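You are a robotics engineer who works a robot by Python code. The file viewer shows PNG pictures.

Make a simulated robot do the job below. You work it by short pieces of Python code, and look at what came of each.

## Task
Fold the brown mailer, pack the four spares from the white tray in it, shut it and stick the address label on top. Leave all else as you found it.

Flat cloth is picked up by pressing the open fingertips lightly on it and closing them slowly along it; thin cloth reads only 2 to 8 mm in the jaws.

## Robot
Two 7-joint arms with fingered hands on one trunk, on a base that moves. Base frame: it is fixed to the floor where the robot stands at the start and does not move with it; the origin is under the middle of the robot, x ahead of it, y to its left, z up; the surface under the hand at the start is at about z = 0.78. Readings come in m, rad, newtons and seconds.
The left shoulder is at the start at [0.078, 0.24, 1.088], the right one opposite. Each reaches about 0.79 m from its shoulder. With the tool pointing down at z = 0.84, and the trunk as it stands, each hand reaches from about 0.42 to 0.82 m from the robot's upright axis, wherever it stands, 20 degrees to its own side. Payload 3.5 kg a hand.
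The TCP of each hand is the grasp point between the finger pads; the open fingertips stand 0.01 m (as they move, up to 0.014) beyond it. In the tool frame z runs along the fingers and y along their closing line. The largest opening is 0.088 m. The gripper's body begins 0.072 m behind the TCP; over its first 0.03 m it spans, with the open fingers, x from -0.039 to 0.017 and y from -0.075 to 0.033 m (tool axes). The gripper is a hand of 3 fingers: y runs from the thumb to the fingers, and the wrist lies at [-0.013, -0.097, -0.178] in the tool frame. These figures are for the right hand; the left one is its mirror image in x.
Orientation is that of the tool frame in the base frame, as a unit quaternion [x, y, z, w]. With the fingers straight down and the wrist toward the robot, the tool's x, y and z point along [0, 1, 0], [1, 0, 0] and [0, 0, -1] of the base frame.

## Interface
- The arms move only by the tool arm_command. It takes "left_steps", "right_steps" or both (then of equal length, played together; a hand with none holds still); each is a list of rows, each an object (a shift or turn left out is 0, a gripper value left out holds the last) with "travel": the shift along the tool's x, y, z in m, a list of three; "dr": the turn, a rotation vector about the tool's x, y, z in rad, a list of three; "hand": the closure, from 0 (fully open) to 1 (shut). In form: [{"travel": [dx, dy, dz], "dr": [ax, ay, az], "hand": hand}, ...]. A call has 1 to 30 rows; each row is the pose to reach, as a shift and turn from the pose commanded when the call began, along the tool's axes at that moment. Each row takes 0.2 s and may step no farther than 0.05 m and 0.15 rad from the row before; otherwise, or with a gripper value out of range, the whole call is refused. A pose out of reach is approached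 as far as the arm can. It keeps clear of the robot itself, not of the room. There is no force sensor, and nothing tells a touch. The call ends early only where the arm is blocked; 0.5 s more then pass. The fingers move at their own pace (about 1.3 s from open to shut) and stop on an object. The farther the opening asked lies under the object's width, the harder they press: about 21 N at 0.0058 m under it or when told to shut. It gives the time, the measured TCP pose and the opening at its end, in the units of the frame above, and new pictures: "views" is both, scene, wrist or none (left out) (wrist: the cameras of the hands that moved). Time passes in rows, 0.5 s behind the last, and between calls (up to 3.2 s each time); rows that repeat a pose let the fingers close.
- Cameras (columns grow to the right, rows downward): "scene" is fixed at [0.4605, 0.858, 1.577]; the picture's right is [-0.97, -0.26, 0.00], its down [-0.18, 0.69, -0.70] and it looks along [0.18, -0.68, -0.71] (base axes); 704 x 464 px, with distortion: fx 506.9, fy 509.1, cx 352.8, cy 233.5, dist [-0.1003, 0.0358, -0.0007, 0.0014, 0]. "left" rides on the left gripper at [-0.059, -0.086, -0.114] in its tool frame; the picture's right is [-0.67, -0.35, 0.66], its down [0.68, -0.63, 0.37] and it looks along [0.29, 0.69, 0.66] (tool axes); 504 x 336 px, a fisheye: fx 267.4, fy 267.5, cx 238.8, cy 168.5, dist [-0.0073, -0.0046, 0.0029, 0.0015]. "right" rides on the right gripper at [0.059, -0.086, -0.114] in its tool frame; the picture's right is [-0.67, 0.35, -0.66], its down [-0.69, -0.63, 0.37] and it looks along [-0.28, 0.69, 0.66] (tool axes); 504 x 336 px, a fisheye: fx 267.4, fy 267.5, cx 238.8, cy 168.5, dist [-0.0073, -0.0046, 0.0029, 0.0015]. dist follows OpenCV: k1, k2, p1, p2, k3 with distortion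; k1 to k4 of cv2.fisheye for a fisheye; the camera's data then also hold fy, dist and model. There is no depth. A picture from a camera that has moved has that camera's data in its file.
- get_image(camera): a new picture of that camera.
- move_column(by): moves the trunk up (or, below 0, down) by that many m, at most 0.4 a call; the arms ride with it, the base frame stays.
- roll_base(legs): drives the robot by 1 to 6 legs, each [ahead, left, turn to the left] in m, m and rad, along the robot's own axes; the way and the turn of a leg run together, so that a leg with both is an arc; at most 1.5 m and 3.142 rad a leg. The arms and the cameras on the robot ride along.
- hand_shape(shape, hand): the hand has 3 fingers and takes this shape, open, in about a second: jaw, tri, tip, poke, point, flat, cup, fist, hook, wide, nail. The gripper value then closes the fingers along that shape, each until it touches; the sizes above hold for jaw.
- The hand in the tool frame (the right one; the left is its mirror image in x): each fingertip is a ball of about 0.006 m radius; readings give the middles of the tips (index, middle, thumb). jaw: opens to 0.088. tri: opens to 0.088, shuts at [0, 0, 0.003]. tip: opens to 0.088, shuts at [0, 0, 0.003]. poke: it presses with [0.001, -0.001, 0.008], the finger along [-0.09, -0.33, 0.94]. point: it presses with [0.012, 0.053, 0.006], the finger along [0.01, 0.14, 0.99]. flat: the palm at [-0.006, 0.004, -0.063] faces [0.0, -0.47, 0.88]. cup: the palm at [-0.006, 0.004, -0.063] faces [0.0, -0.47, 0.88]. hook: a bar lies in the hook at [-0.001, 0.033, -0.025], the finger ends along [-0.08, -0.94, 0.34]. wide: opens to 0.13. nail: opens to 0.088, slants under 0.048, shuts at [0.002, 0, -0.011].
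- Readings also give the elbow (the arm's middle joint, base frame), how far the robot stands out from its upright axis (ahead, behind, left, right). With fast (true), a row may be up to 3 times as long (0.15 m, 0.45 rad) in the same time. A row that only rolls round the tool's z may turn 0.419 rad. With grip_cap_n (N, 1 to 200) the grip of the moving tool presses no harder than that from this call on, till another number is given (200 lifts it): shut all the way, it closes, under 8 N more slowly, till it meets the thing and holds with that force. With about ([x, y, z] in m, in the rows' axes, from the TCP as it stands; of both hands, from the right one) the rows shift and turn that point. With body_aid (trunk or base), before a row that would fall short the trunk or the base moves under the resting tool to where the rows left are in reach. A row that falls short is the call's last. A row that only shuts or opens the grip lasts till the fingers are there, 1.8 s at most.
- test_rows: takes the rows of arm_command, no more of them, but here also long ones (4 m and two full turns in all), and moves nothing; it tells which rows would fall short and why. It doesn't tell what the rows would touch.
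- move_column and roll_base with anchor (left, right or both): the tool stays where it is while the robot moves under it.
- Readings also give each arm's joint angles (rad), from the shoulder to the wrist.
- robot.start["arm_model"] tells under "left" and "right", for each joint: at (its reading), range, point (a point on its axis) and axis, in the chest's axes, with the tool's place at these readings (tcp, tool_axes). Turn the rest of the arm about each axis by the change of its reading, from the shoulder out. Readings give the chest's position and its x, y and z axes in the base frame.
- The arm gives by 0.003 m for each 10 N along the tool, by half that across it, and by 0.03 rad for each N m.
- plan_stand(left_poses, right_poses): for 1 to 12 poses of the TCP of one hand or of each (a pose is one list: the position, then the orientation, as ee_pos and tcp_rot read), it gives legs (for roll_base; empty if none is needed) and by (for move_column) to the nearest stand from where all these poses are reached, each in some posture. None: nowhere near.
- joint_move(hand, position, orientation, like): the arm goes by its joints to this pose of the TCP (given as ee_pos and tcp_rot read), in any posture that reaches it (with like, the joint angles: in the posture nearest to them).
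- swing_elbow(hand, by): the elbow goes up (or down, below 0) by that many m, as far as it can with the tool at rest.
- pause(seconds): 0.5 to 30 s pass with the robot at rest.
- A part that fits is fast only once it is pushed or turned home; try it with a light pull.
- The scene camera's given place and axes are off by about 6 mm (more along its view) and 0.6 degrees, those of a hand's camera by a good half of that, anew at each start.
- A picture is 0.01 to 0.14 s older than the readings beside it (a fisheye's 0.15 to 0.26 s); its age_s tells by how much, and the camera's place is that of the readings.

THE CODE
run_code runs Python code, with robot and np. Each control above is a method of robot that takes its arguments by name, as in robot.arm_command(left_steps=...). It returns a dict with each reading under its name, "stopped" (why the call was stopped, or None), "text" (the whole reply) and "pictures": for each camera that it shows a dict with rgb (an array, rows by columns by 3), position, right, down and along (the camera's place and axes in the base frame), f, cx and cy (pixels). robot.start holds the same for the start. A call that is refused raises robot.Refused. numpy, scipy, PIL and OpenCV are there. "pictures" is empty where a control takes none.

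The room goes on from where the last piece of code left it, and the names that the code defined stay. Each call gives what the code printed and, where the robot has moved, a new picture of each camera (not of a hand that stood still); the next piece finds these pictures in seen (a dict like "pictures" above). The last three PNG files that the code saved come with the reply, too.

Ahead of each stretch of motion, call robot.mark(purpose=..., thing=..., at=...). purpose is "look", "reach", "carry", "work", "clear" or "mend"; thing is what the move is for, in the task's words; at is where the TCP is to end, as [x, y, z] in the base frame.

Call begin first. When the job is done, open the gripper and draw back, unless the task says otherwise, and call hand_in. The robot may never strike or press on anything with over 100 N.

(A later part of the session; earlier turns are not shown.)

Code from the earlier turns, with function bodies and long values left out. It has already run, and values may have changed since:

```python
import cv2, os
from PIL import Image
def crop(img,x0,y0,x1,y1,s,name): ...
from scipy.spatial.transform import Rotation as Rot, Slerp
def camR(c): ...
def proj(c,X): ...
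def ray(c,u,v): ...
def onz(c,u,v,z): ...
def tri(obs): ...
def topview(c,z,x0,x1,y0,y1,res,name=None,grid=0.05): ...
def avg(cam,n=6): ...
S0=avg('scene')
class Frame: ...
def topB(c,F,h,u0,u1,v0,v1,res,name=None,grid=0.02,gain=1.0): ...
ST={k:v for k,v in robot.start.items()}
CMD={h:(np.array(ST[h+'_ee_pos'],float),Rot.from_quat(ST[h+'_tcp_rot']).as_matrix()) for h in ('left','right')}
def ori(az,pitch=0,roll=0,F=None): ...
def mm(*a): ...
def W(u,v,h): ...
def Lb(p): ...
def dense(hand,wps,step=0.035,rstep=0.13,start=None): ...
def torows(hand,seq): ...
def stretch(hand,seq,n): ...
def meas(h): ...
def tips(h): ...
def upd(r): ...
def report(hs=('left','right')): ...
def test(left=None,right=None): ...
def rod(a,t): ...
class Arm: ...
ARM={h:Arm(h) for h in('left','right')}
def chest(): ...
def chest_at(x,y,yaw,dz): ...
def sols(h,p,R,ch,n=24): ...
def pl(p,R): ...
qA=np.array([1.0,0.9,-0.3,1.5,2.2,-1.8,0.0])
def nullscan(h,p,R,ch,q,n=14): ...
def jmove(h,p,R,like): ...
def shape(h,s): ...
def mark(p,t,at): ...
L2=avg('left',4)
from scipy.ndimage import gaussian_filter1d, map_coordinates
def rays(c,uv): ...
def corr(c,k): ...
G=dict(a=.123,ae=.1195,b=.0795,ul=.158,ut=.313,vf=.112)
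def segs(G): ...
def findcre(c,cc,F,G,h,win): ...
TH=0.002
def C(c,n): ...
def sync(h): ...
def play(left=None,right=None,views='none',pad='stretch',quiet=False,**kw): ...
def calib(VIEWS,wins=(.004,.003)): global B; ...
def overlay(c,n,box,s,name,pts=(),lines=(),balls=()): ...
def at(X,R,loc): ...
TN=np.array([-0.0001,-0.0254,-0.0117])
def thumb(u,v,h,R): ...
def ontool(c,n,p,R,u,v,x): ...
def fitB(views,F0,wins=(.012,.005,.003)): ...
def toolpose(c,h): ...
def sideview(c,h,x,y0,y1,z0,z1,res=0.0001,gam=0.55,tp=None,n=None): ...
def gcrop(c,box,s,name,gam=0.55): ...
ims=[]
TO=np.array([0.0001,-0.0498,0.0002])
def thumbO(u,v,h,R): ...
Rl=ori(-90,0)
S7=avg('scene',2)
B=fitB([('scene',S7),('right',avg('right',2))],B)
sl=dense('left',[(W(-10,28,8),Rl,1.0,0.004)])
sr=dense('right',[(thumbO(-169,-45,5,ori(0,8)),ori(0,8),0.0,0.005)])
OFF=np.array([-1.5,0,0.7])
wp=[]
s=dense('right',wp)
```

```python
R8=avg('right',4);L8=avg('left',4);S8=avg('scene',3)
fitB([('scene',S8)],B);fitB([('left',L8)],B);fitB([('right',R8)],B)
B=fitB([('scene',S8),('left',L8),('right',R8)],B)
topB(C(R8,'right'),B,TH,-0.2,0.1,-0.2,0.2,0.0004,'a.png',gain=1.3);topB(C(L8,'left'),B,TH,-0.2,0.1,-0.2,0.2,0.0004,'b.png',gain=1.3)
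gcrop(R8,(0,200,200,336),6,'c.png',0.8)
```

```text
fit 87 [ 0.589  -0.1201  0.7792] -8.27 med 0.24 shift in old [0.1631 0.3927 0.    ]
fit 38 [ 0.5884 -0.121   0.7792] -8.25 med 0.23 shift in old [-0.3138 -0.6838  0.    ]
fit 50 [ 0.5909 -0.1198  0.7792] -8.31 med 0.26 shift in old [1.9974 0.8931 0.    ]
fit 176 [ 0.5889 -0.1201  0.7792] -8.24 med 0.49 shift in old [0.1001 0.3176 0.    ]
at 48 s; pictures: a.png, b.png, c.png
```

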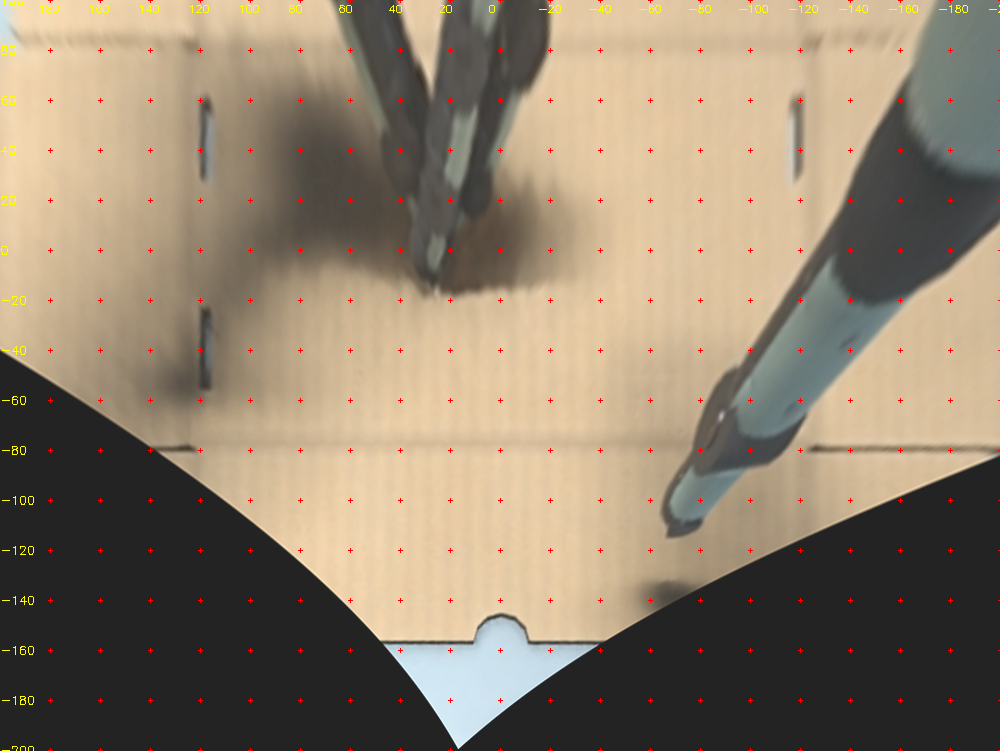

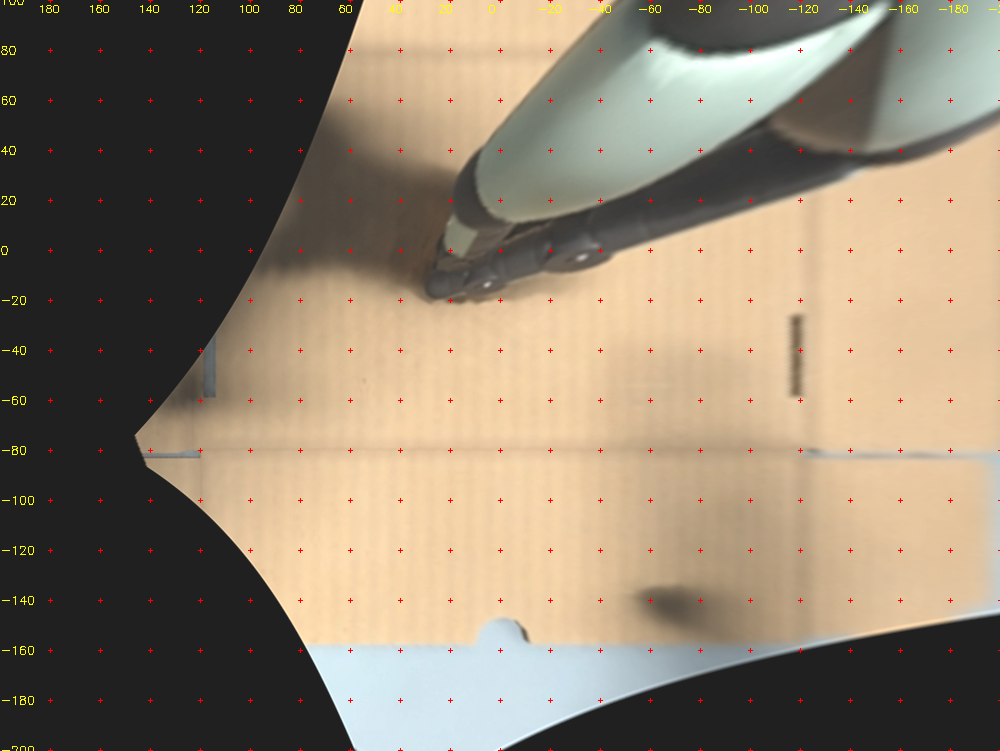

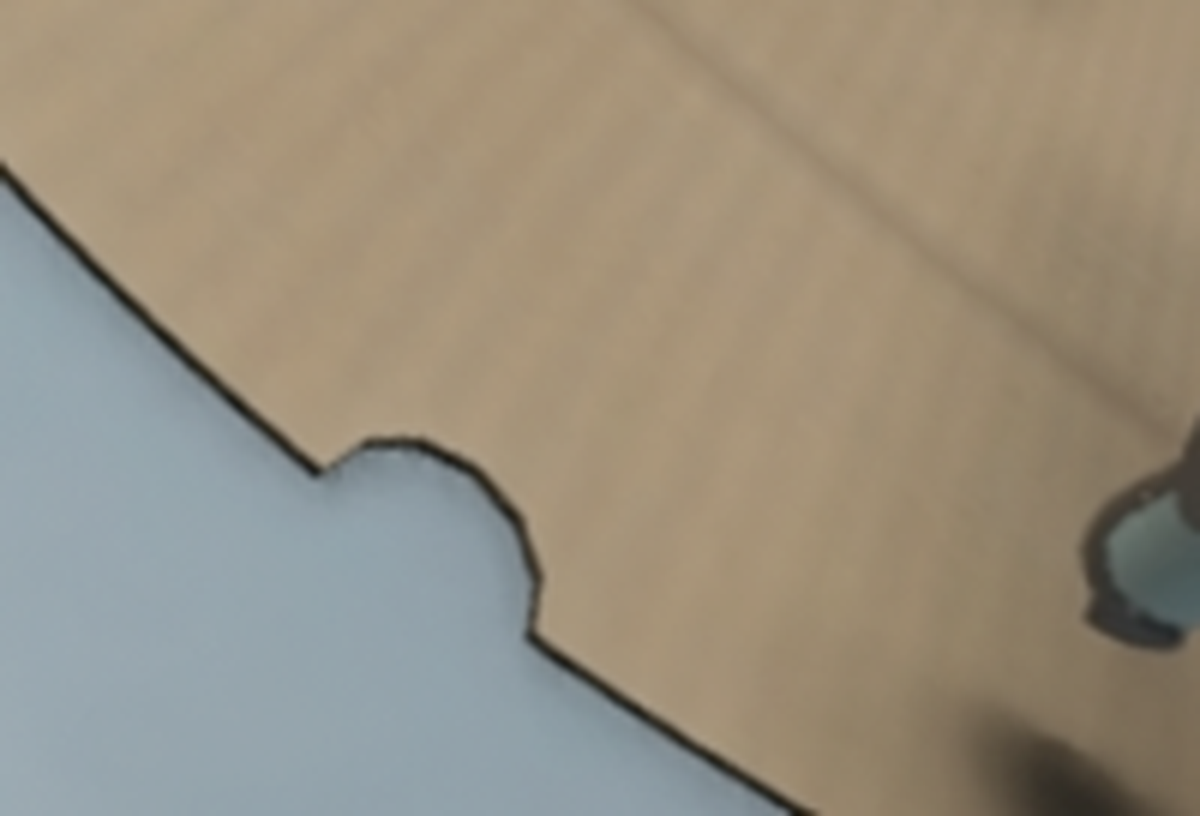

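```python
OFF=np.array([-0.5,0,0.5])
R16=ori(0,16)
mark('mend','front wall of the brown mailer',thumb(-158,-45,5,R16))
s=dense('right',[(thumb(-172,-45,25,R16),R16,0.55,0.012),(thumb(-169,-45,10,R16),R16,0.55,0.005),(thumb(-167,-45,5,R16),R16,0.55,0.003),(thumb(-158,-45,5,R16),R16,0.55,0.003)])
r=play(right=s); print(ST['right_fingertips'])
Ra=avg('right',2); La=avg('left',2)
gcrop(Ra,(170,200,290,310),8,'a.png',0.7)
mark('work','front wall of the brown mailer',thumb(-156.5,-45,13,ori(0,24)))
s=dense('right',[(thumb(-157.5,-45,8,ori(0,18)),ori(0,18),0.55),(thumb(-157,-45,10.5,ori(0,21)),ori(0,21),0.55),(thumb(-156.5,-45,13,ori(0,24)),ori(0,24),0.55)])
r=play(right=s); print(ST['right_fingertips'])
Rb=avg('right',2); Lb_=avg('left',2)
gcrop(Rb,(170,200,290,310),8,'b.png',0.7)
Image.fromarray(np.vstack([np.array(Image.fromarray((255*(c['rgb'][0:70,270:420]/255.)**.7).astype(np.uint8)).resize((1200,560),Image.LANCZOS)) for c in(La,Lb_)])).save('c.png')
```

```text
EXTRA ["right joints allow a turn about the tool's z of: [1.222, -1.92]"]
right tcpB [-133.6  -44.4    4. ] meas-cmd(B,mm) [-3.8  0.5  3.7] rot err deg [ 0.3 -0.   0. ] gap 0.0407 tipsB [[-111.2, -45.2, 21.1], [-148.3, -51.7, 40.7], [-162.9, -44.1, 6.9]]
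[[-0.0007, 0.0263, -0.0103], [-0.0071, -0.004, -0.0394], [0.0003, -0.0273, -0.0109]]
EXTRA ["right joints allow a turn about the tool's z of: [1.222, -2.094]"]
right tcpB [-130.   -43.4   13.2] meas-cmd(B,mm) [-2.   1.5  1. ] rot err deg [ 0.2 -0.1 -0.1] gap 0.0407 tipsB [[-110.2, -44.2, 33.3], [-149.8, -50.6, 47.5], [-158.7, -41.6, 12.3]]
[[-0.0007, 0.0263, -0.0103], [-0.0071, -0.004, -0.0394], [0.0017, -0.0265, -0.0109]]
at 52 s; pictures: scene, right, a.png, b.png, c.png
```

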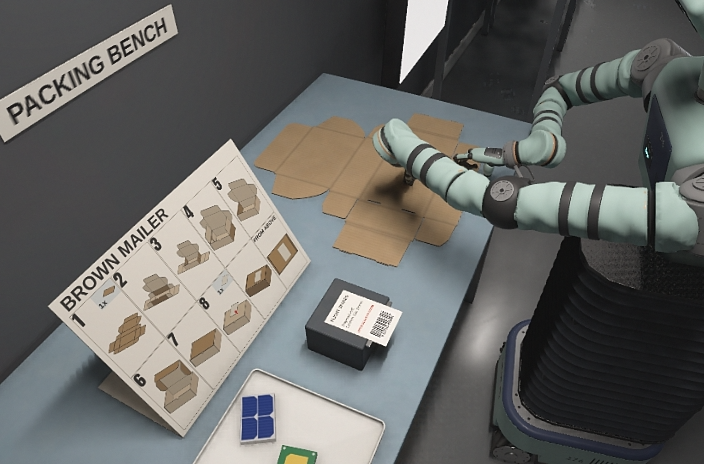

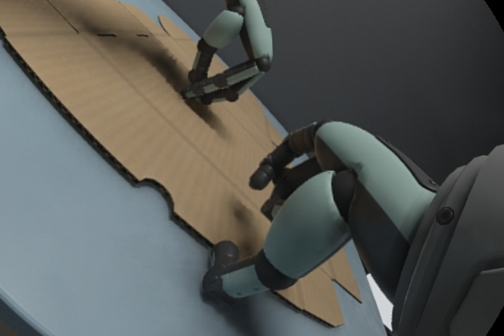

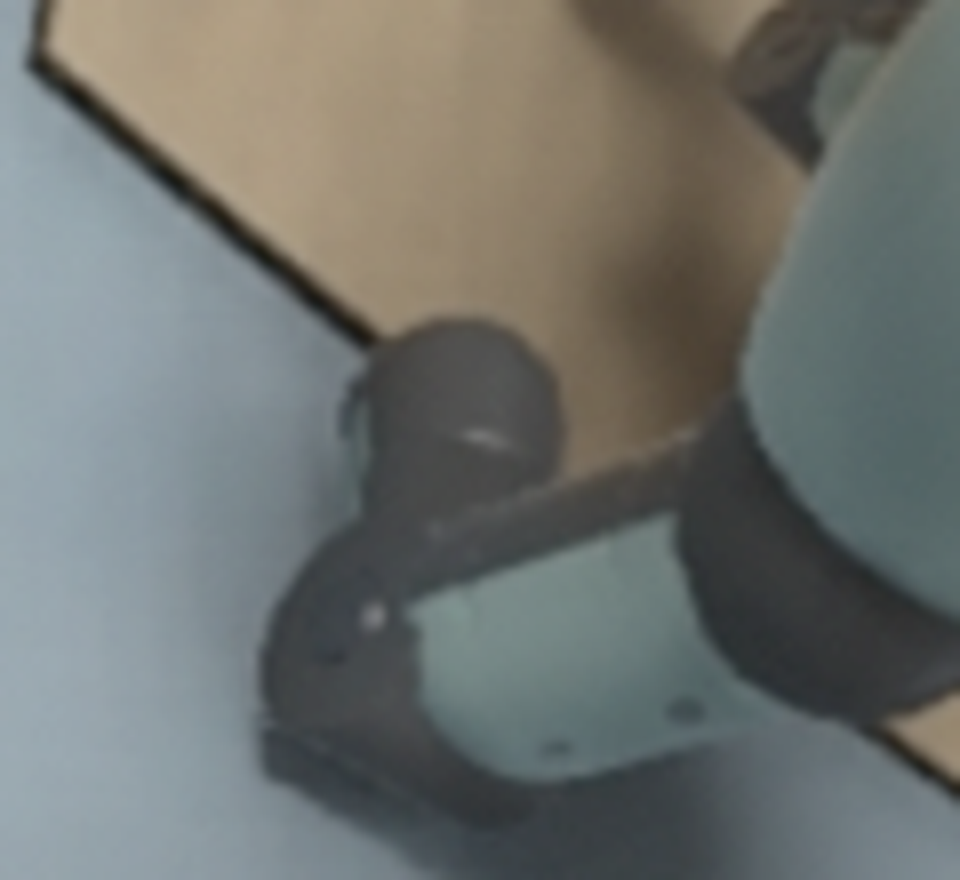

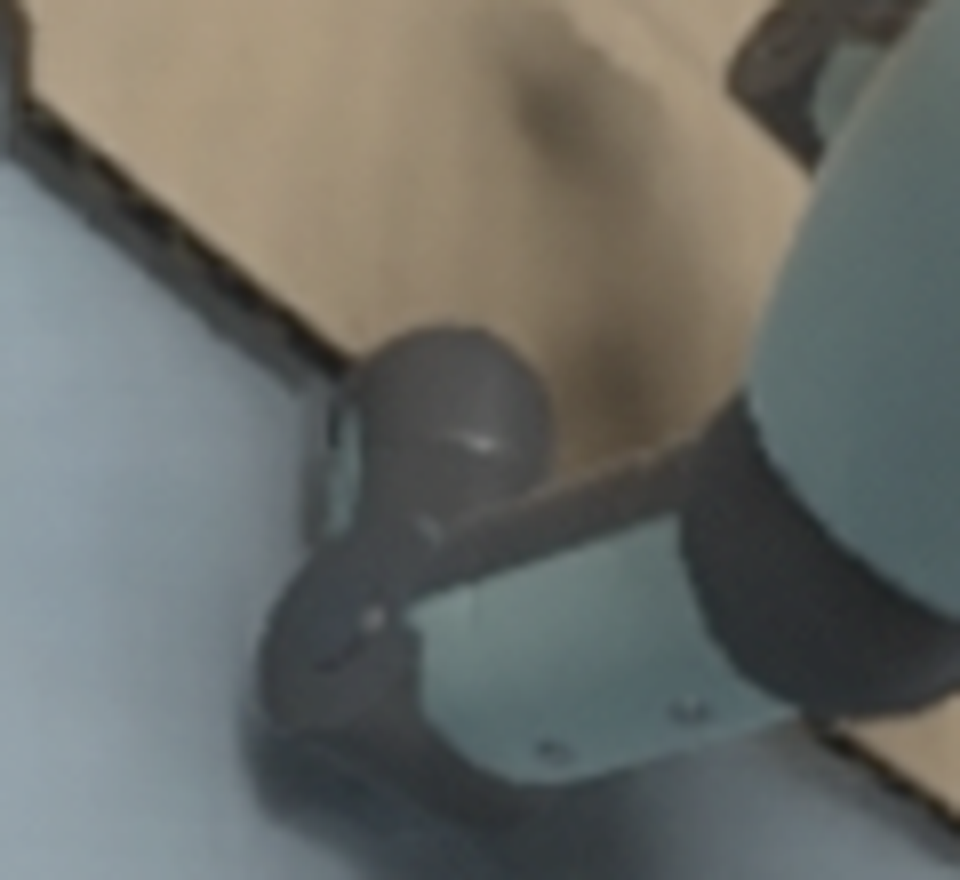

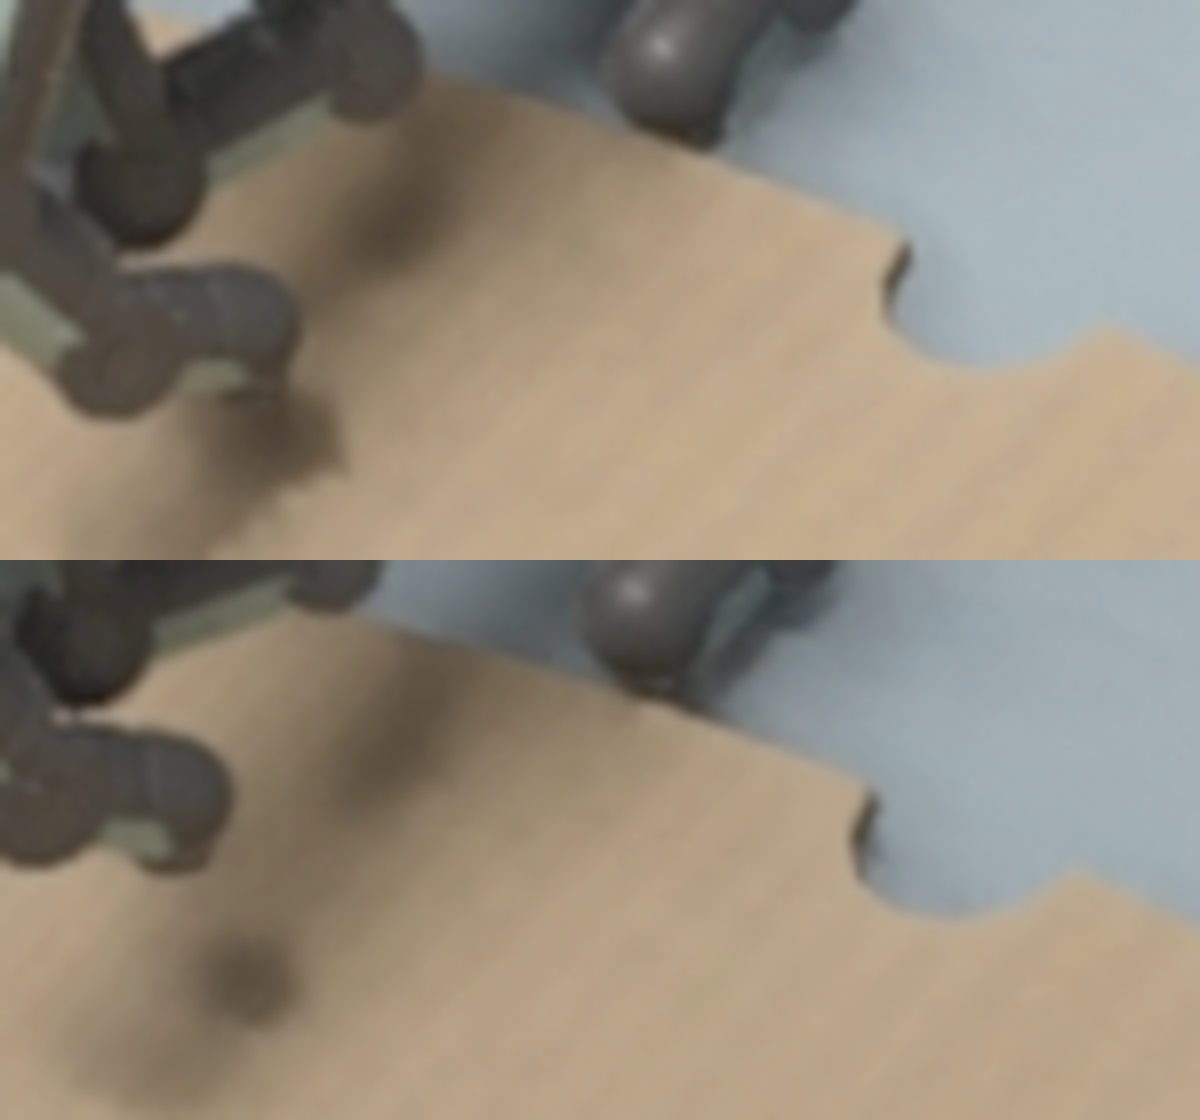

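```python
NL=TN+np.array([0,0.0024,0.0078])
Sx=avg('scene',2); Lx=avg('left',1)
B=fitB([('scene',Sx),('left',Lx)],B)
p,R=meas('right'); print('nail meas',Lb(p+R@NL),'cmd',Lb(CMD['right'][0]+CMD['right'][1]@NL))
v0=Lb(CMD['right'][0]+CMD['right'][1]@NL)[1]
wp=[]
for ang,rad,pt in[(6,73.5,26),(10,73,28),(15,72.5,30),(21,72,30),(27,71.5,30),(33,71,30),(39,70.5,30)]:
    R=ori(-0.5,pt); a=np.radians(ang); wp.append((at(W(-79.1-rad*np.cos(a),v0,1+rad*np.sin(a)),R,NL),R,None))
s=dense('right',wp); test(right=s)
mark('work','front wall of the brown mailer',s[-1][0])
r=play(right=s); report(('left',)); print(ST['right_fingertips'])
```

```text
fit 119 [ 0.5918 -0.1203  0.7792] -7.68 med 0.26 shift in old [2.9045 0.2447 0.    ]
nail meas [-155.9  -42.1    7.3] cmd [-154.   -43.7    6.4]
right_steps every row is in reach
right fingertips at the last pose, as now bent (base frame): [[0.49, -0.151, 0.856], [0.45, -0.152, 0.866], [0.446, -0.144, 0.83]]
EXTRA ["right joints allow a turn about the tool's z of: [1.396, -2.094]"]
right tcpB [-114.3  -42.8   55.1] meas-cmd(B,mm) [-2.3  1.   1.6] rot err deg [ 0.3 -0.3 -0.1] gap 0.0405 tipsB [[-96.8, -43.8, 77.2], [-137.7, -49.8, 87.0], [-142.5, -43.0, 52.1]]
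left tcpB [-14.3  27.   10.6] meas-cmd(B,mm) [-1.5 -0.5  2.6] rot err deg [ 0.  -0.1 -0.1] gap 0.0 tipsB [[-18.6, 30.3, 8.9], [-4.3, 25.1, 8.3], [-12.1, 25.3, 10.3]]
[[-0.0007, 0.0263, -0.0103], [-0.0071, -0.004, -0.0394], [-0.0005, -0.0258, -0.0116]]
at 54 s; pictures: scene, right
```

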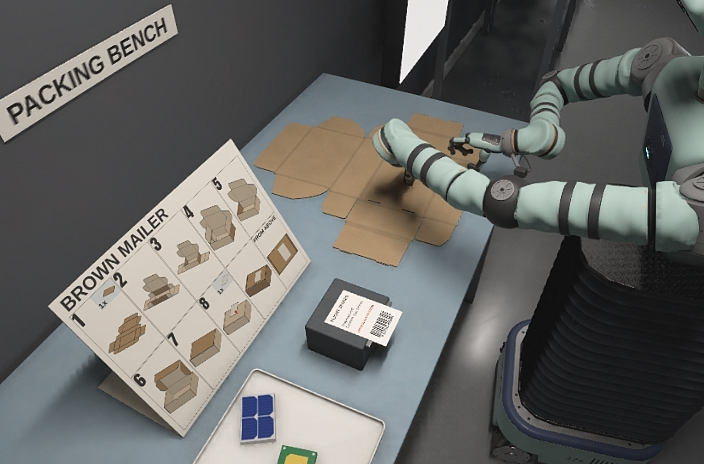

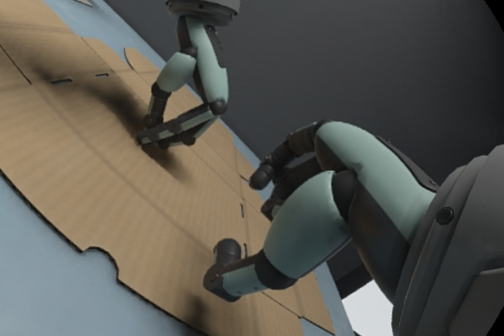

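```python
S9=avg('scene',3); R9=avg('right',2); L9=avg('left',2)
B=fitB([('scene',S9),('left',L9),('right',R9)],B)
T=Frame(0.5794,-0.1192,0.7792,np.radians(-10.5))
topB(C(S0,'scene'),T,0,-0.3,0.55,-0.55,0.9,0.0012,'a.png',grid=0.05)
topB(C(L2,'left'),T,0,-0.3,-0.1,-0.2,0.3,0.0005,'b.png',grid=0.01)
def feas(h,seq,ch=None,q=None,verbose=True):
    ch=ch or chest(); a=ARM[h]; q=np.array(ST[h+'_joint angles']) if q is None else q; worst=(9,0); emax=0
    for p,R,g in seq:
        q,e,P=a.ik(p,R,q,ch,center=0.15,it=25,mg=0.0); m=np.minimum(q-a.rng[:,0],a.rng[:,1]-q); emax=max(emax,e)
        if m.min()<worst[0]: worst=(m.min().round(2),m.argmin()+1)
    if verbose: print('  err %.1f mm'%(emax*1000),'margin',worst,'q',q.round(2),'elbow',P[3].round(2))
    return q
for az in(0,30,45,60):
    for pt in(0,15,30):
        R=ori(az,pt,F=T); p=at(T.w(mm(-232,-70,-10)),R,TN); print(az,pt,end=''); feas('right',dense('right',[(p,R,None)]))
```

```text
fit 176 [ 0.5918 -0.1204  0.7792] -7.67 med 0.35 shift in old [ 0.0387 -0.0641  0.    ]
0 0  err 0.0 mm margin (np.float64(0.1), np.int64(4)) q [ 0.11  0.24 -0.51  2.41  0.45 -2.14  1.42] elbow [ 0.07 -0.3   0.79]
0 15  err 0.0 mm margin (np.float64(0.07), np.int64(4)) q [ 0.1   0.44 -0.73  2.44  0.08 -1.89  1.55] elbow [ 0.07 -0.35  0.81]
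0 30  err 0.0 mm margin (np.float64(0.11), np.int64(4)) q [ 0.07  0.54 -0.9   2.4  -0.35 -1.71  1.69] elbow [ 0.06 -0.38  0.82]
30 0  err 0.0 mm margin (np.float64(0.07), np.int64(4)) q [ 0.42  0.83 -0.77  2.44  0.78 -1.71  1.39] elbow [ 0.17 -0.44  0.88]
30 15  err 0.0 mm margin (np.float64(0.02), np.int64(4)) q [ 0.34  0.94 -0.89  2.49  0.29 -1.41  1.45] elbow [ 0.14 -0.47  0.89]
30 30  err 0.0 mm margin (np.float64(0.05), np.int64(4)) q [ 0.31  1.02 -1.06  2.47 -0.26 -1.22  1.69] elbow [ 0.13 -0.48  0.91]
45 0  err 0.0 mm margin (np.float64(0.07), np.int64(4)) q [ 0.54  0.99 -0.88  2.43  0.83 -1.42  1.17] elbow [ 0.19 -0.47  0.92]
45 15  err 0.0 mm margin (np.float64(0.04), np.int64(4)) q [ 0.41  1.09 -0.92  2.47  0.35 -1.07  1.22] elbow [ 0.16 -0.49  0.93]
45 30  err 0.0 mm margin (np.float64(0.06), np.int64(4)) q [ 0.3   1.14 -0.98  2.43 -0.28 -0.81  1.51] elbow [ 0.13 -0.5   0.94]
60 0  err 0.0 mm margin (np.float64(0.07), np.int64(4)) q [ 0.64  1.09 -0.95  2.39  0.92 -1.17  0.87] elbow [ 0.21 -0.48  0.95]
60 15  err 0.0 mm margin (np.float64(0.06), np.int64(4)) q [ 0.58  1.22 -1.05  2.42  0.42 -0.74  1.  ] elbow [ 0.18 -0.5   0.98]
60 30  err 0.0 mm margin (np.float64(0.07), np.int64(4)) q [ 0.37  1.24 -0.97  2.37 -0.25 -0.42  1.31] elbow [ 0.14 -0.51  0.97]
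at 54 s; pictures: a.png, b.png
```

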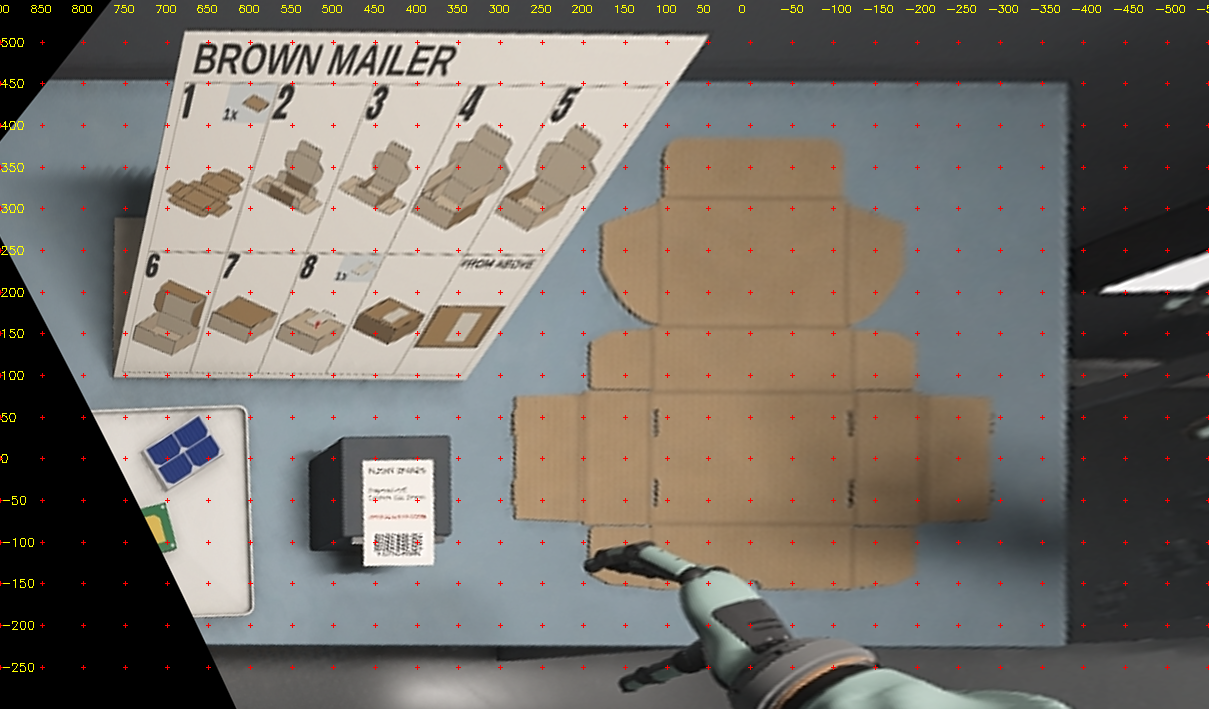

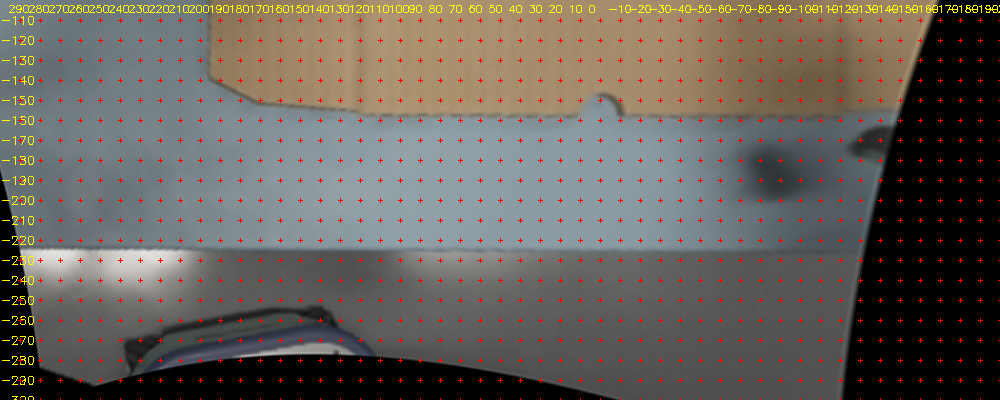

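```python
Bn=Frame(*T.w(mm(-172,0,0)),B.yaw)
def ikm(h,p,R,ch,q0):
    a=ARM[h]; q,e,P=a.ik(p,R,q0,ch,center=0.3,it=80,mg=0.0); m=np.minimum(q-a.rng[:,0],a.rng[:,1]-q)
    return 'X%.0f'%(e*1000) if e>1e-3 else '%.2f(%d)'%(m.min(),m.argmin()+1)
FT=np.array([0,0.09,-0.016])
ps=[('f0',(-145,-60,-10),ori(30,10,F=Bn),TN),('f1',(-125,-60,55),ori(30,10,F=Bn),TN),('f2',(-40,-60,65),ori(20,10,F=Bn),TN),('s0',(-68,-185,-10),ori(20,10,F=Bn),TN),('s1',(-50,-160,60),ori(60,10,F=Bn),TN),('bk',(130,-120,10),ori(90,12,F=Bn),FT),('bk2',(70,-100,60),ori(110,12,F=Bn),FT),('ear',(95,-170,40),ori(110,10,F=Bn),TN),('hold',(0,-30,10),ori(90,0,F=Bn),np.zeros(3))]
print([p[0] for p in ps])
for D in(0.48,0.51,0.54):
  for dz in(-0.05,0,0.06):
    o=Bn.w([-D,0,0]); ch=chest_at(o[0],o[1],Bn.yaw,dz)
    print(D,dz,[ikm('right',at(Bn.w(mm(*x)),R,l),R,ch,qA) for n,x,R,l in ps])
d=Bn.o-B.o; print('drag',d)
sl=dense('left',[(CMD['left'][0]+d,None,None)],step=0.015); feas('left',sl)
sr=dense('right',[(Bn.w(mm(-40,-230,90)),ori(30,10,F=Bn),None)]); feas('right',sr)
test(left=sl,right=sr)
```

```text
['f0', 'f1', 'f2', 's0', 's1', 'bk', 'bk2', 'ear', 'hold']
0.48 -0.05 ['0.03(4)', 'X13', '0.23(4)', '0.14(4)', '0.29(4)', '0.81(4)', '0.40(5)', '0.44(5)', '0.78(4)']
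0.48 0 ['0.14(4)', '0.05(4)', '0.29(4)', '0.24(4)', '0.35(4)', '0.63(4)', '0.56(5)', '0.56(5)', '0.85(4)']
0.48 0.06 ['0.30(4)', '0.18(4)', '0.39(4)', '0.40(4)', '0.45(4)', 'X5', '0.46(4)', '0.75(5)', '0.91(2)']
0.51 -0.05 ['0.10(4)', '0.06(4)', '0.33(4)', '0.24(4)', '0.41(4)', '0.37(4)', '0.44(4)', '0.52(5)', '0.93(4)']
0.51 0 ['0.21(4)', '0.13(4)', '0.39(4)', '0.34(4)', '0.46(4)', 'X12', 'X3', '0.63(4)', '0.94(2)']
0.51 0.06 ['0.37(4)', '0.26(4)', '0.49(4)', '0.49(4)', '0.56(4)', 'X31', 'X27', '0.22(4)', '0.85(2)']
0.54 -0.05 ['0.19(4)', '0.16(4)', '0.45(4)', '0.34(4)', '0.53(4)', 'X29', 'X36', 'X3', '0.94(2)']
0.54 0 ['0.30(4)', '0.23(4)', '0.50(4)', '0.44(4)', '0.58(4)', 'X41', 'X45', 'X17', '0.87(2)']
0.54 0.06 ['0.45(4)', '0.34(4)', '0.60(4)', '0.58(4)', '0.68(4)', 'X57', 'X59', 'X34', '0.79(2)']
drag [-0.1816  0.0325 -0.    ]
  err 0.0 mm margin (np.float64(0.54), np.int64(2)) q [ 1.08  0.48 -0.99  1.78  1.64 -1.37 -0.04] elbow [0.33 0.3  0.93]
  err 64.5 mm margin (np.float64(0.0), np.int64(4)) q [-0.75  1.47  0.56  2.51  1.01 -0.7   0.83] elbow [ 0.01 -0.54  1.1 ]
left_steps every row is in reach
left fingertips at the last pose, as now bent (base frame): [[0.396, -0.055, 0.785], [0.411, -0.063, 0.785], [0.403, -0.061, 0.787]]
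right_steps right hand would fall short: row 2, 3, 4, 5, 6, 7 (row 2: joint 4 at its end (1 is at the shoulder); short by 0.008 m and 0.017 rad; the last pose is in reach with the trunk moved by 0.05 m; with body_aid the robot looks for a place from which the rows are in reach)
right fingertips at the last pose, as now bent (base frame): [[0.36, -0.301, 0.884], [0.332, -0.321, 0.907], [0.313, -0.321, 0.876]]
at 54 s; pictures: scene
```

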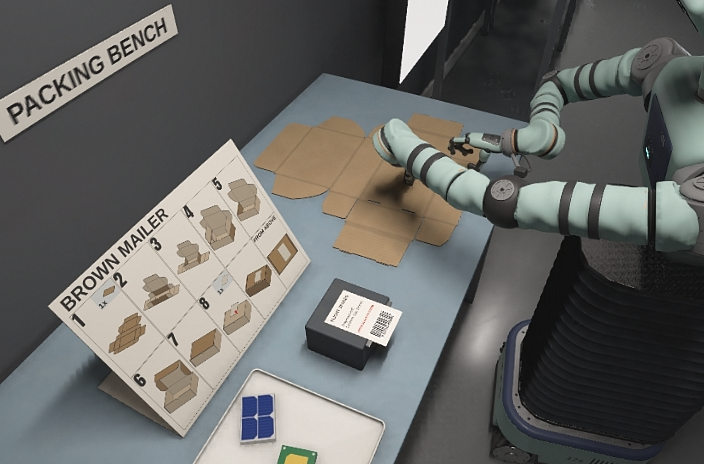

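```python
sr=dense('right',[(np.array([0.455,-0.27,0.85]),ori(25,12),None)])
p0=CMD['left'][0].copy()
sl=[(p0+d*t,CMD['left'][1],1.0) for t in (1-np.cos(np.linspace(0,np.pi,19)[1:]))/2]
sr=sr+[sr[-1]]*(len(sl)-len(sr))
test(left=sl,right=sr)
mark('carry','brown mailer, to the bench edge',sl[-1][0])
r=play(left=sl,right=sr)
S9=avg('scene',3); L9=avg('left',2)
Bn=fitB([('scene',S9),('left',L9)],Bn); print(T.l(Bn.o))
```

```text
left_steps every row is in reach
left fingertips at the last pose, as now bent (base frame): [[0.396, -0.055, 0.785], [0.411, -0.063, 0.785], [0.403, -0.061, 0.787]]
right_steps every row is in reach
right fingertips at the last pose, as now bent (base frame): [[0.475, -0.263, 0.866], [0.445, -0.28, 0.888], [0.427, -0.278, 0.856]]
EXTRA ["left joints allow a turn about the tool's z of: [4.189, -2.094]", "right joints allow a turn about the tool's z of: [1.047, -0.349]"]
left tcpB [-195.5   35.9   11.8] meas-cmd(B,mm) [1.6 0.3 3.8] rot err deg [ 0.  -0.2 -0. ] gap 0.0 tipsB [[-200.5, 38.4, 10.8], [-185.6, 34.0, 10.5], [-193.7, 32.6, 12.3]]
right tcpB [-114.8 -166.5   72.7] meas-cmd(B,mm) [0.8 0.1 1.9] rot err deg [-0.1 -0.1 -0.2] gap 0.0405 tipsB [[-93.2, -157.2, 88.2], [-122.9, -177.9, 110.4], [-139.8, -178.5, 78.6]]
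fit 45 [ 0.3959 -0.0908  0.7792] -6.38 med 1.12 shift in old [-13.8351  -4.8267   0.    ]
[-0.1856 -0.0055  0.    ]
at 58 s; pictures: scene, right, left
```

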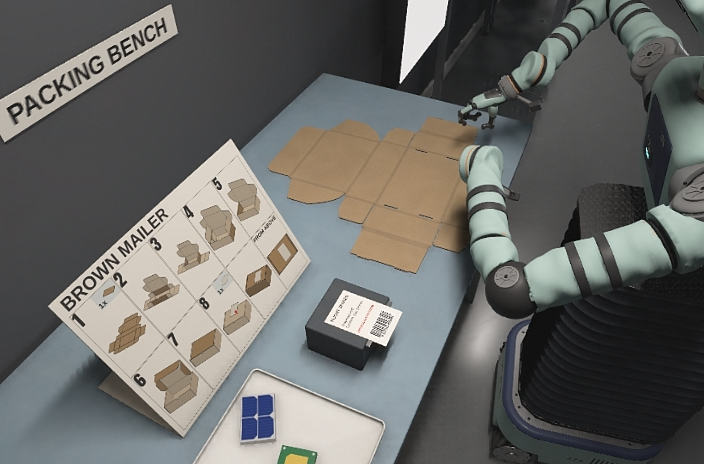

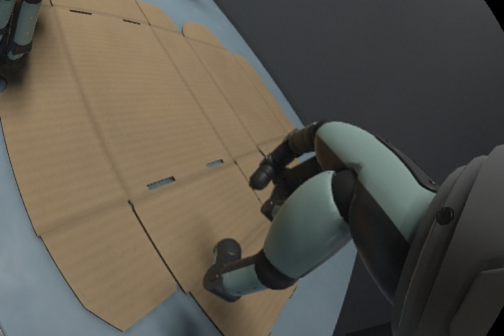

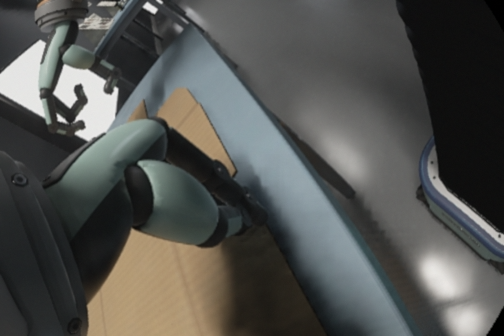

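```python
R9=avg('right',2)
print([Lb(onz(C(R9,'right'),u,v,0.781)) for u,v in[(161,182),(215,163),(80,12),(131,21)]])
def searchB(views,F0,du=(-.04,.04),dv=(-.02,.02),dy=(-6,6)):
    gs=[]
    for n,c in views:
        g=np.log(c['rgb'].astype(float)@np.array([.5,.4,.1])+5); br=((c['rgb'][...,0].astype(float)-c['rgb'][...,2])>0.18*c['rgb'][...,0])&(c['rgb'][...,0]>60)
        br=cv2.erode(br.astype(np.uint8),np.ones((7,7),np.uint8)); gs.append((C(c,n),np.clip(cv2.GaussianBlur(g,(0,0),3)-cv2.GaussianBlur(g,(0,0),1),-.03,.06)*br))
    P=np.array([[s*G[k],t,TH] if ax=='u' else [t,s*G[k],TH] for ax,k,s,t0,t1 in segs(G) for t in np.arange(t0,t1,.008)]); best=(-9,)
    for yw in np.arange(dy[0],dy[1]+.1,1.):
        D=np.array([[a,b,0] for a in np.arange(*du,.002) for b in np.arange(*dv,.002)])
        Q=F0.w((P@Rot.from_euler('z',yw,degrees=True).as_matrix().T)[None]+D[:,None]); sc=0
        for cc,g in gs:
            uv=proj(cc,Q); sc=sc+map_coordinates(g,[uv[...,1],uv[...,0]],order=1,cval=0).sum(1)
        i=sc.argmax()
        if sc[i]>best[0]: best=(sc[i],Frame(*F0.w(D[i]),F0.yaw+np.radians(yw)))
    return fitB(views,best[1],wins=(.004,.003))
B=searchB([('scene',S9),('right',R9)],Frame(*B.w(mm(-30,0,0)),B.yaw)); print(T.l(B.o),np.degrees(B.yaw-T.yaw))
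topB(C(S9,'scene'),B,TH,-0.23,0.4,-0.31,0.31,0.0007,'c.png',gain=1.3);
```

```text
[array([ -80.7, -113.6,    1.8]), array([   4.6, -114.3,    1.8]), array([-80.9, 120.3,   1.8]), array([  4.1, 122. ,   1.8])]
fit 171 [ 0.5505 -0.1124  0.7792] -7.89 med 0.52 shift in old [-2.0761  0.3714  0.    ]
[-0.0297  0.0014  0.    ] 2.6058665347802203
at 58 s; pictures: c.png
```

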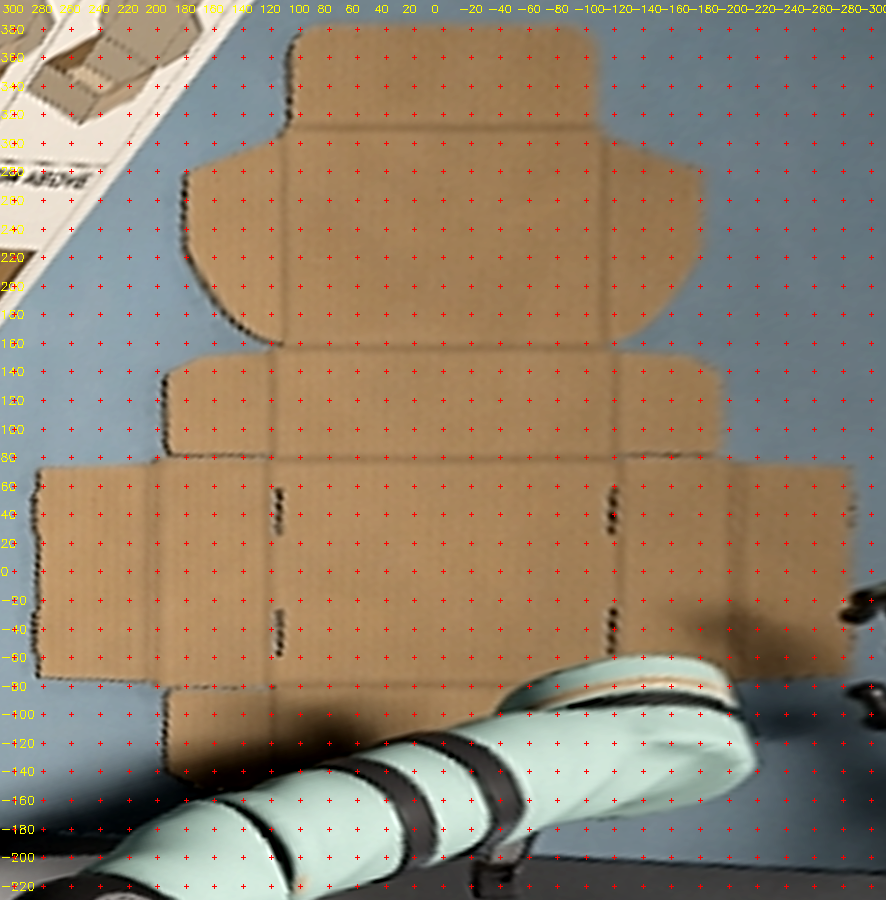

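```python
mark('mend','base panel of the brown mailer',W(-10,68,10))
r=play(left=dense('left',[(W(-120,50,40),ori(-90,4),None,0.03)]),quiet=True)
shape('left','point')
PL=np.array(ST['left_fingertips'][0]); print(PL)
Rl=ori(-90,8)
r=play(left=dense('left',[(at(W(-10,15,22),Rl,PL),Rl,0,0.035),(at(W(-10,15,4.5),Rl,PL),Rl,0,0.005)]))
print(ST['left_fingertips'])
R10=avg('right',2); gcrop(R10,(0,0,252,168),4.5,'a.png',0.8)
```

```text
EXTRA ["left joints allow a turn about the tool's z of: [4.014, -1.92]"]
left point [[-0.0129, 0.0538, -0.0006], [0.0084, -0.0058, -0.0444], [-0.0163, 0.0285, -0.0225]] 0.0 None
[-0.0129  0.0538 -0.0006]
EXTRA ["left joints allow a turn about the tool's z of: [0.349, -2.967]"]
left tcpB [ 1.3 67.6 -0. ] meas-cmd(B,mm) [-1.6 -0.6  3.6] rot err deg [-0.2  0.   0.2] gap 0.0 tipsB [[-10.2, 13.9, 7.5], [9.1, 80.4, 47.5], [-13.4, 44.5, 26.7]]
[[-0.0116, 0.0542, 0.0002], [0.0079, -0.0059, -0.0489], [-0.0148, 0.0266, -0.0232]]
at 62 s; pictures: scene, left, a.png
```

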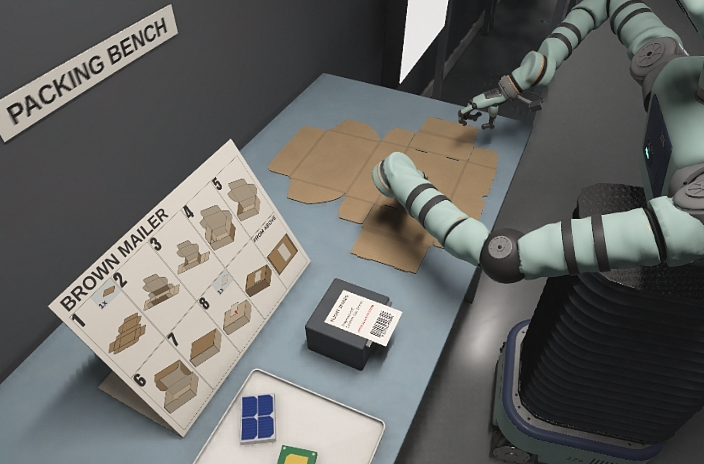

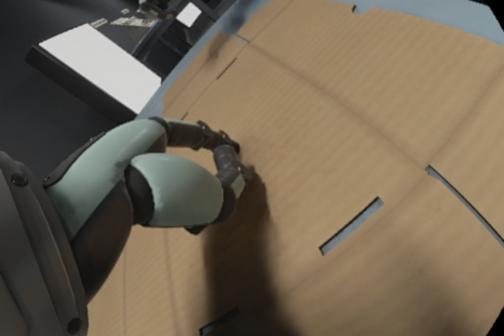

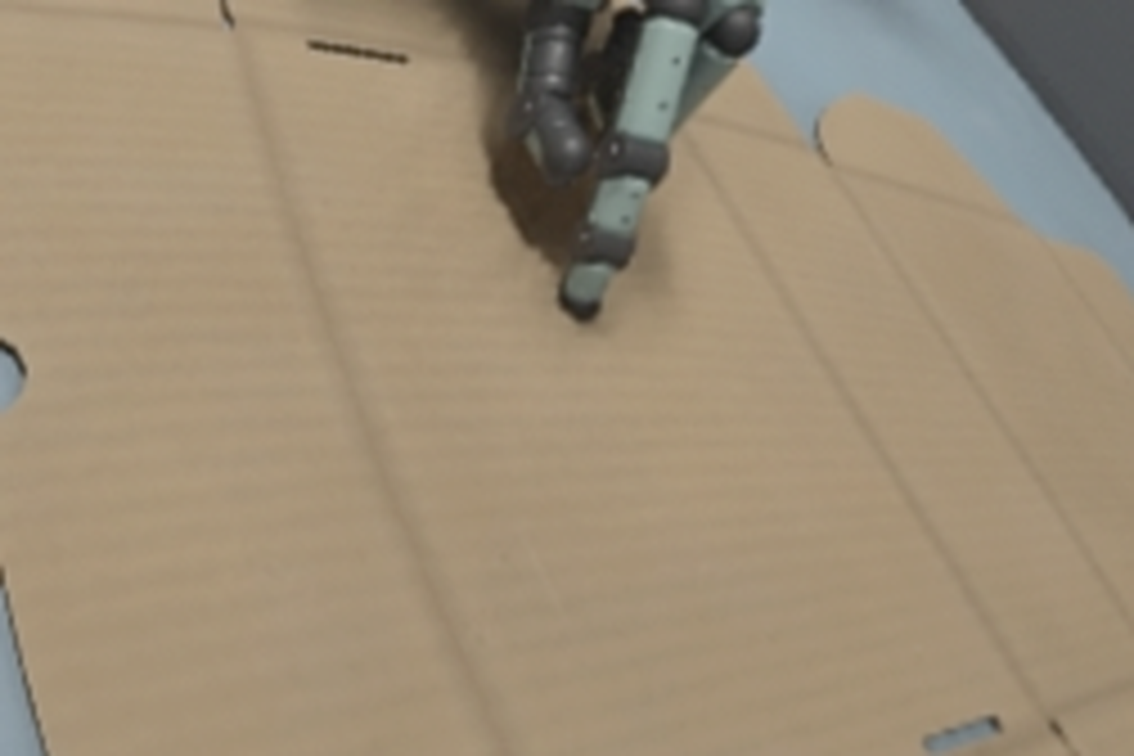

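```python
PL=np.array([-0.012,0.054,0.0])
d=T.w(mm(-173,0,0))-B.o
p0=CMD['left'][0].copy()
sl=[(p0+d*t,CMD['left'][1],0.0) for t in (1-np.cos(np.linspace(0,np.pi,15)[1:]))/2]
test(left=sl)
mark('carry','brown mailer, to the bench edge',sl[-1][0])
r=play(left=sl); print(ST['left_fingertips'])
S9=avg('scene',3); L9=avg('left',2); R9=avg('right',2)
Bn=searchB([('scene',S9),('right',R9),('left',L9)],Frame(*(B.o+d),B.yaw),du=(-.01,.06)); print(T.l(Bn.o),np.degrees(Bn.yaw-T.yaw))
```

```text
left_steps every row is in reach
left fingertips at the last pose, as now bent (base frame): [[0.402, -0.072, 0.783], [0.431, -0.009, 0.823], [0.403, -0.041, 0.802]]
EXTRA ["left joints allow a turn about the tool's z of: [3.84, -2.269]"]
left tcpB [-141.8   72.4    0.3] meas-cmd(B,mm) [-1.5 -0.9  3.9] rot err deg [-0.4  0.   0.4] gap 0.0805 tipsB [[-152.4, 20.4, 8.7], [-134.0, 85.4, 47.8], [-156.5, 49.4, 27.1]]
[[-0.0109, 0.0526, -0.0008], [0.0079, -0.0059, -0.0489], [-0.0148, 0.0266, -0.0232]]
fit 73 [ 0.4421 -0.0969  0.7792] -7.44 med 0.73 shift in old [-0.2277  1.3637  0.    ]
[-0.1391 -0.0031  0.    ] 3.063942760922665
at 66 s; pictures: scene, left
```

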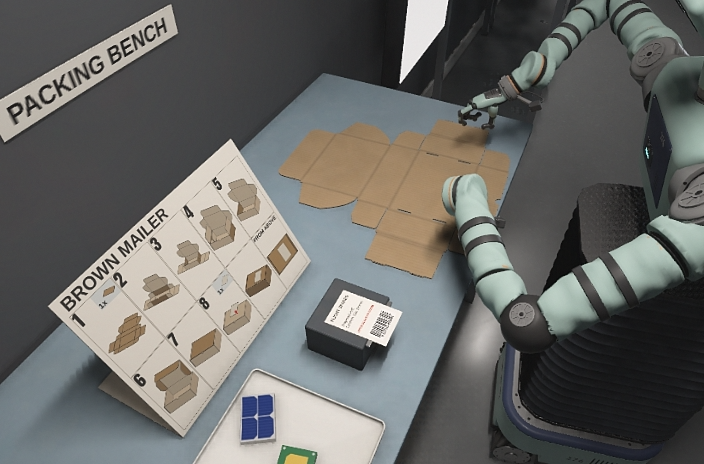

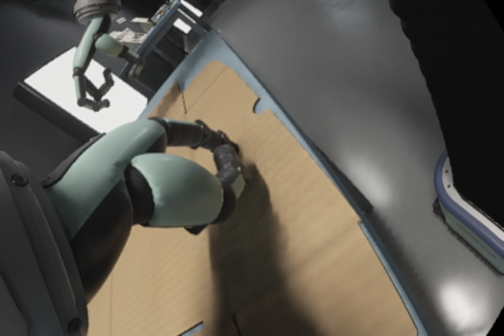

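```python
B=searchB([('scene',S9),('right',R9)],Frame(*B.w(mm(-40,0,0)),B.yaw),du=(-.03,.03)); print(T.l(B.o),np.degrees(B.yaw-T.yaw))
topB(C(S9,'scene'),T,TH,-0.28,0.36,-0.4,0.36,0.0007,'c.png',gain=1.3);topB(C(L9,'left'),T,TH,-0.28,0.0,-0.2,0.25,0.0005,'b.png',gain=1.0); report()
```

```text
fit 173 [ 0.5192 -0.1072  0.7792] -7.36 med 0.47 shift in old [0.345  0.8781 0.    ]
[-0.0614  0.0009  0.    ] 3.139402547686482
left tcpB [-109.5   72.5    0.3] meas-cmd(B,mm) [-1.5 -0.9  3.9] rot err deg [-0.4  0.   0.4] gap 0.0805 tipsB [[-120.5, 20.6, 8.7], [-101.6, 85.5, 47.8], [-124.3, 49.6, 27.1]]
right tcpB [ -40.9 -169.9   72.3] meas-cmd(B,mm) [ 1.9 -0.2  1.5] rot err deg [ 0.1 -0.1 -0.3] gap 0.0405 tipsB [[-19.2, -160.8, 87.9], [-49.1, -181.4, 109.9], [-65.9, -181.7, 78.2]]
at 66 s; pictures: c.png, b.png
```

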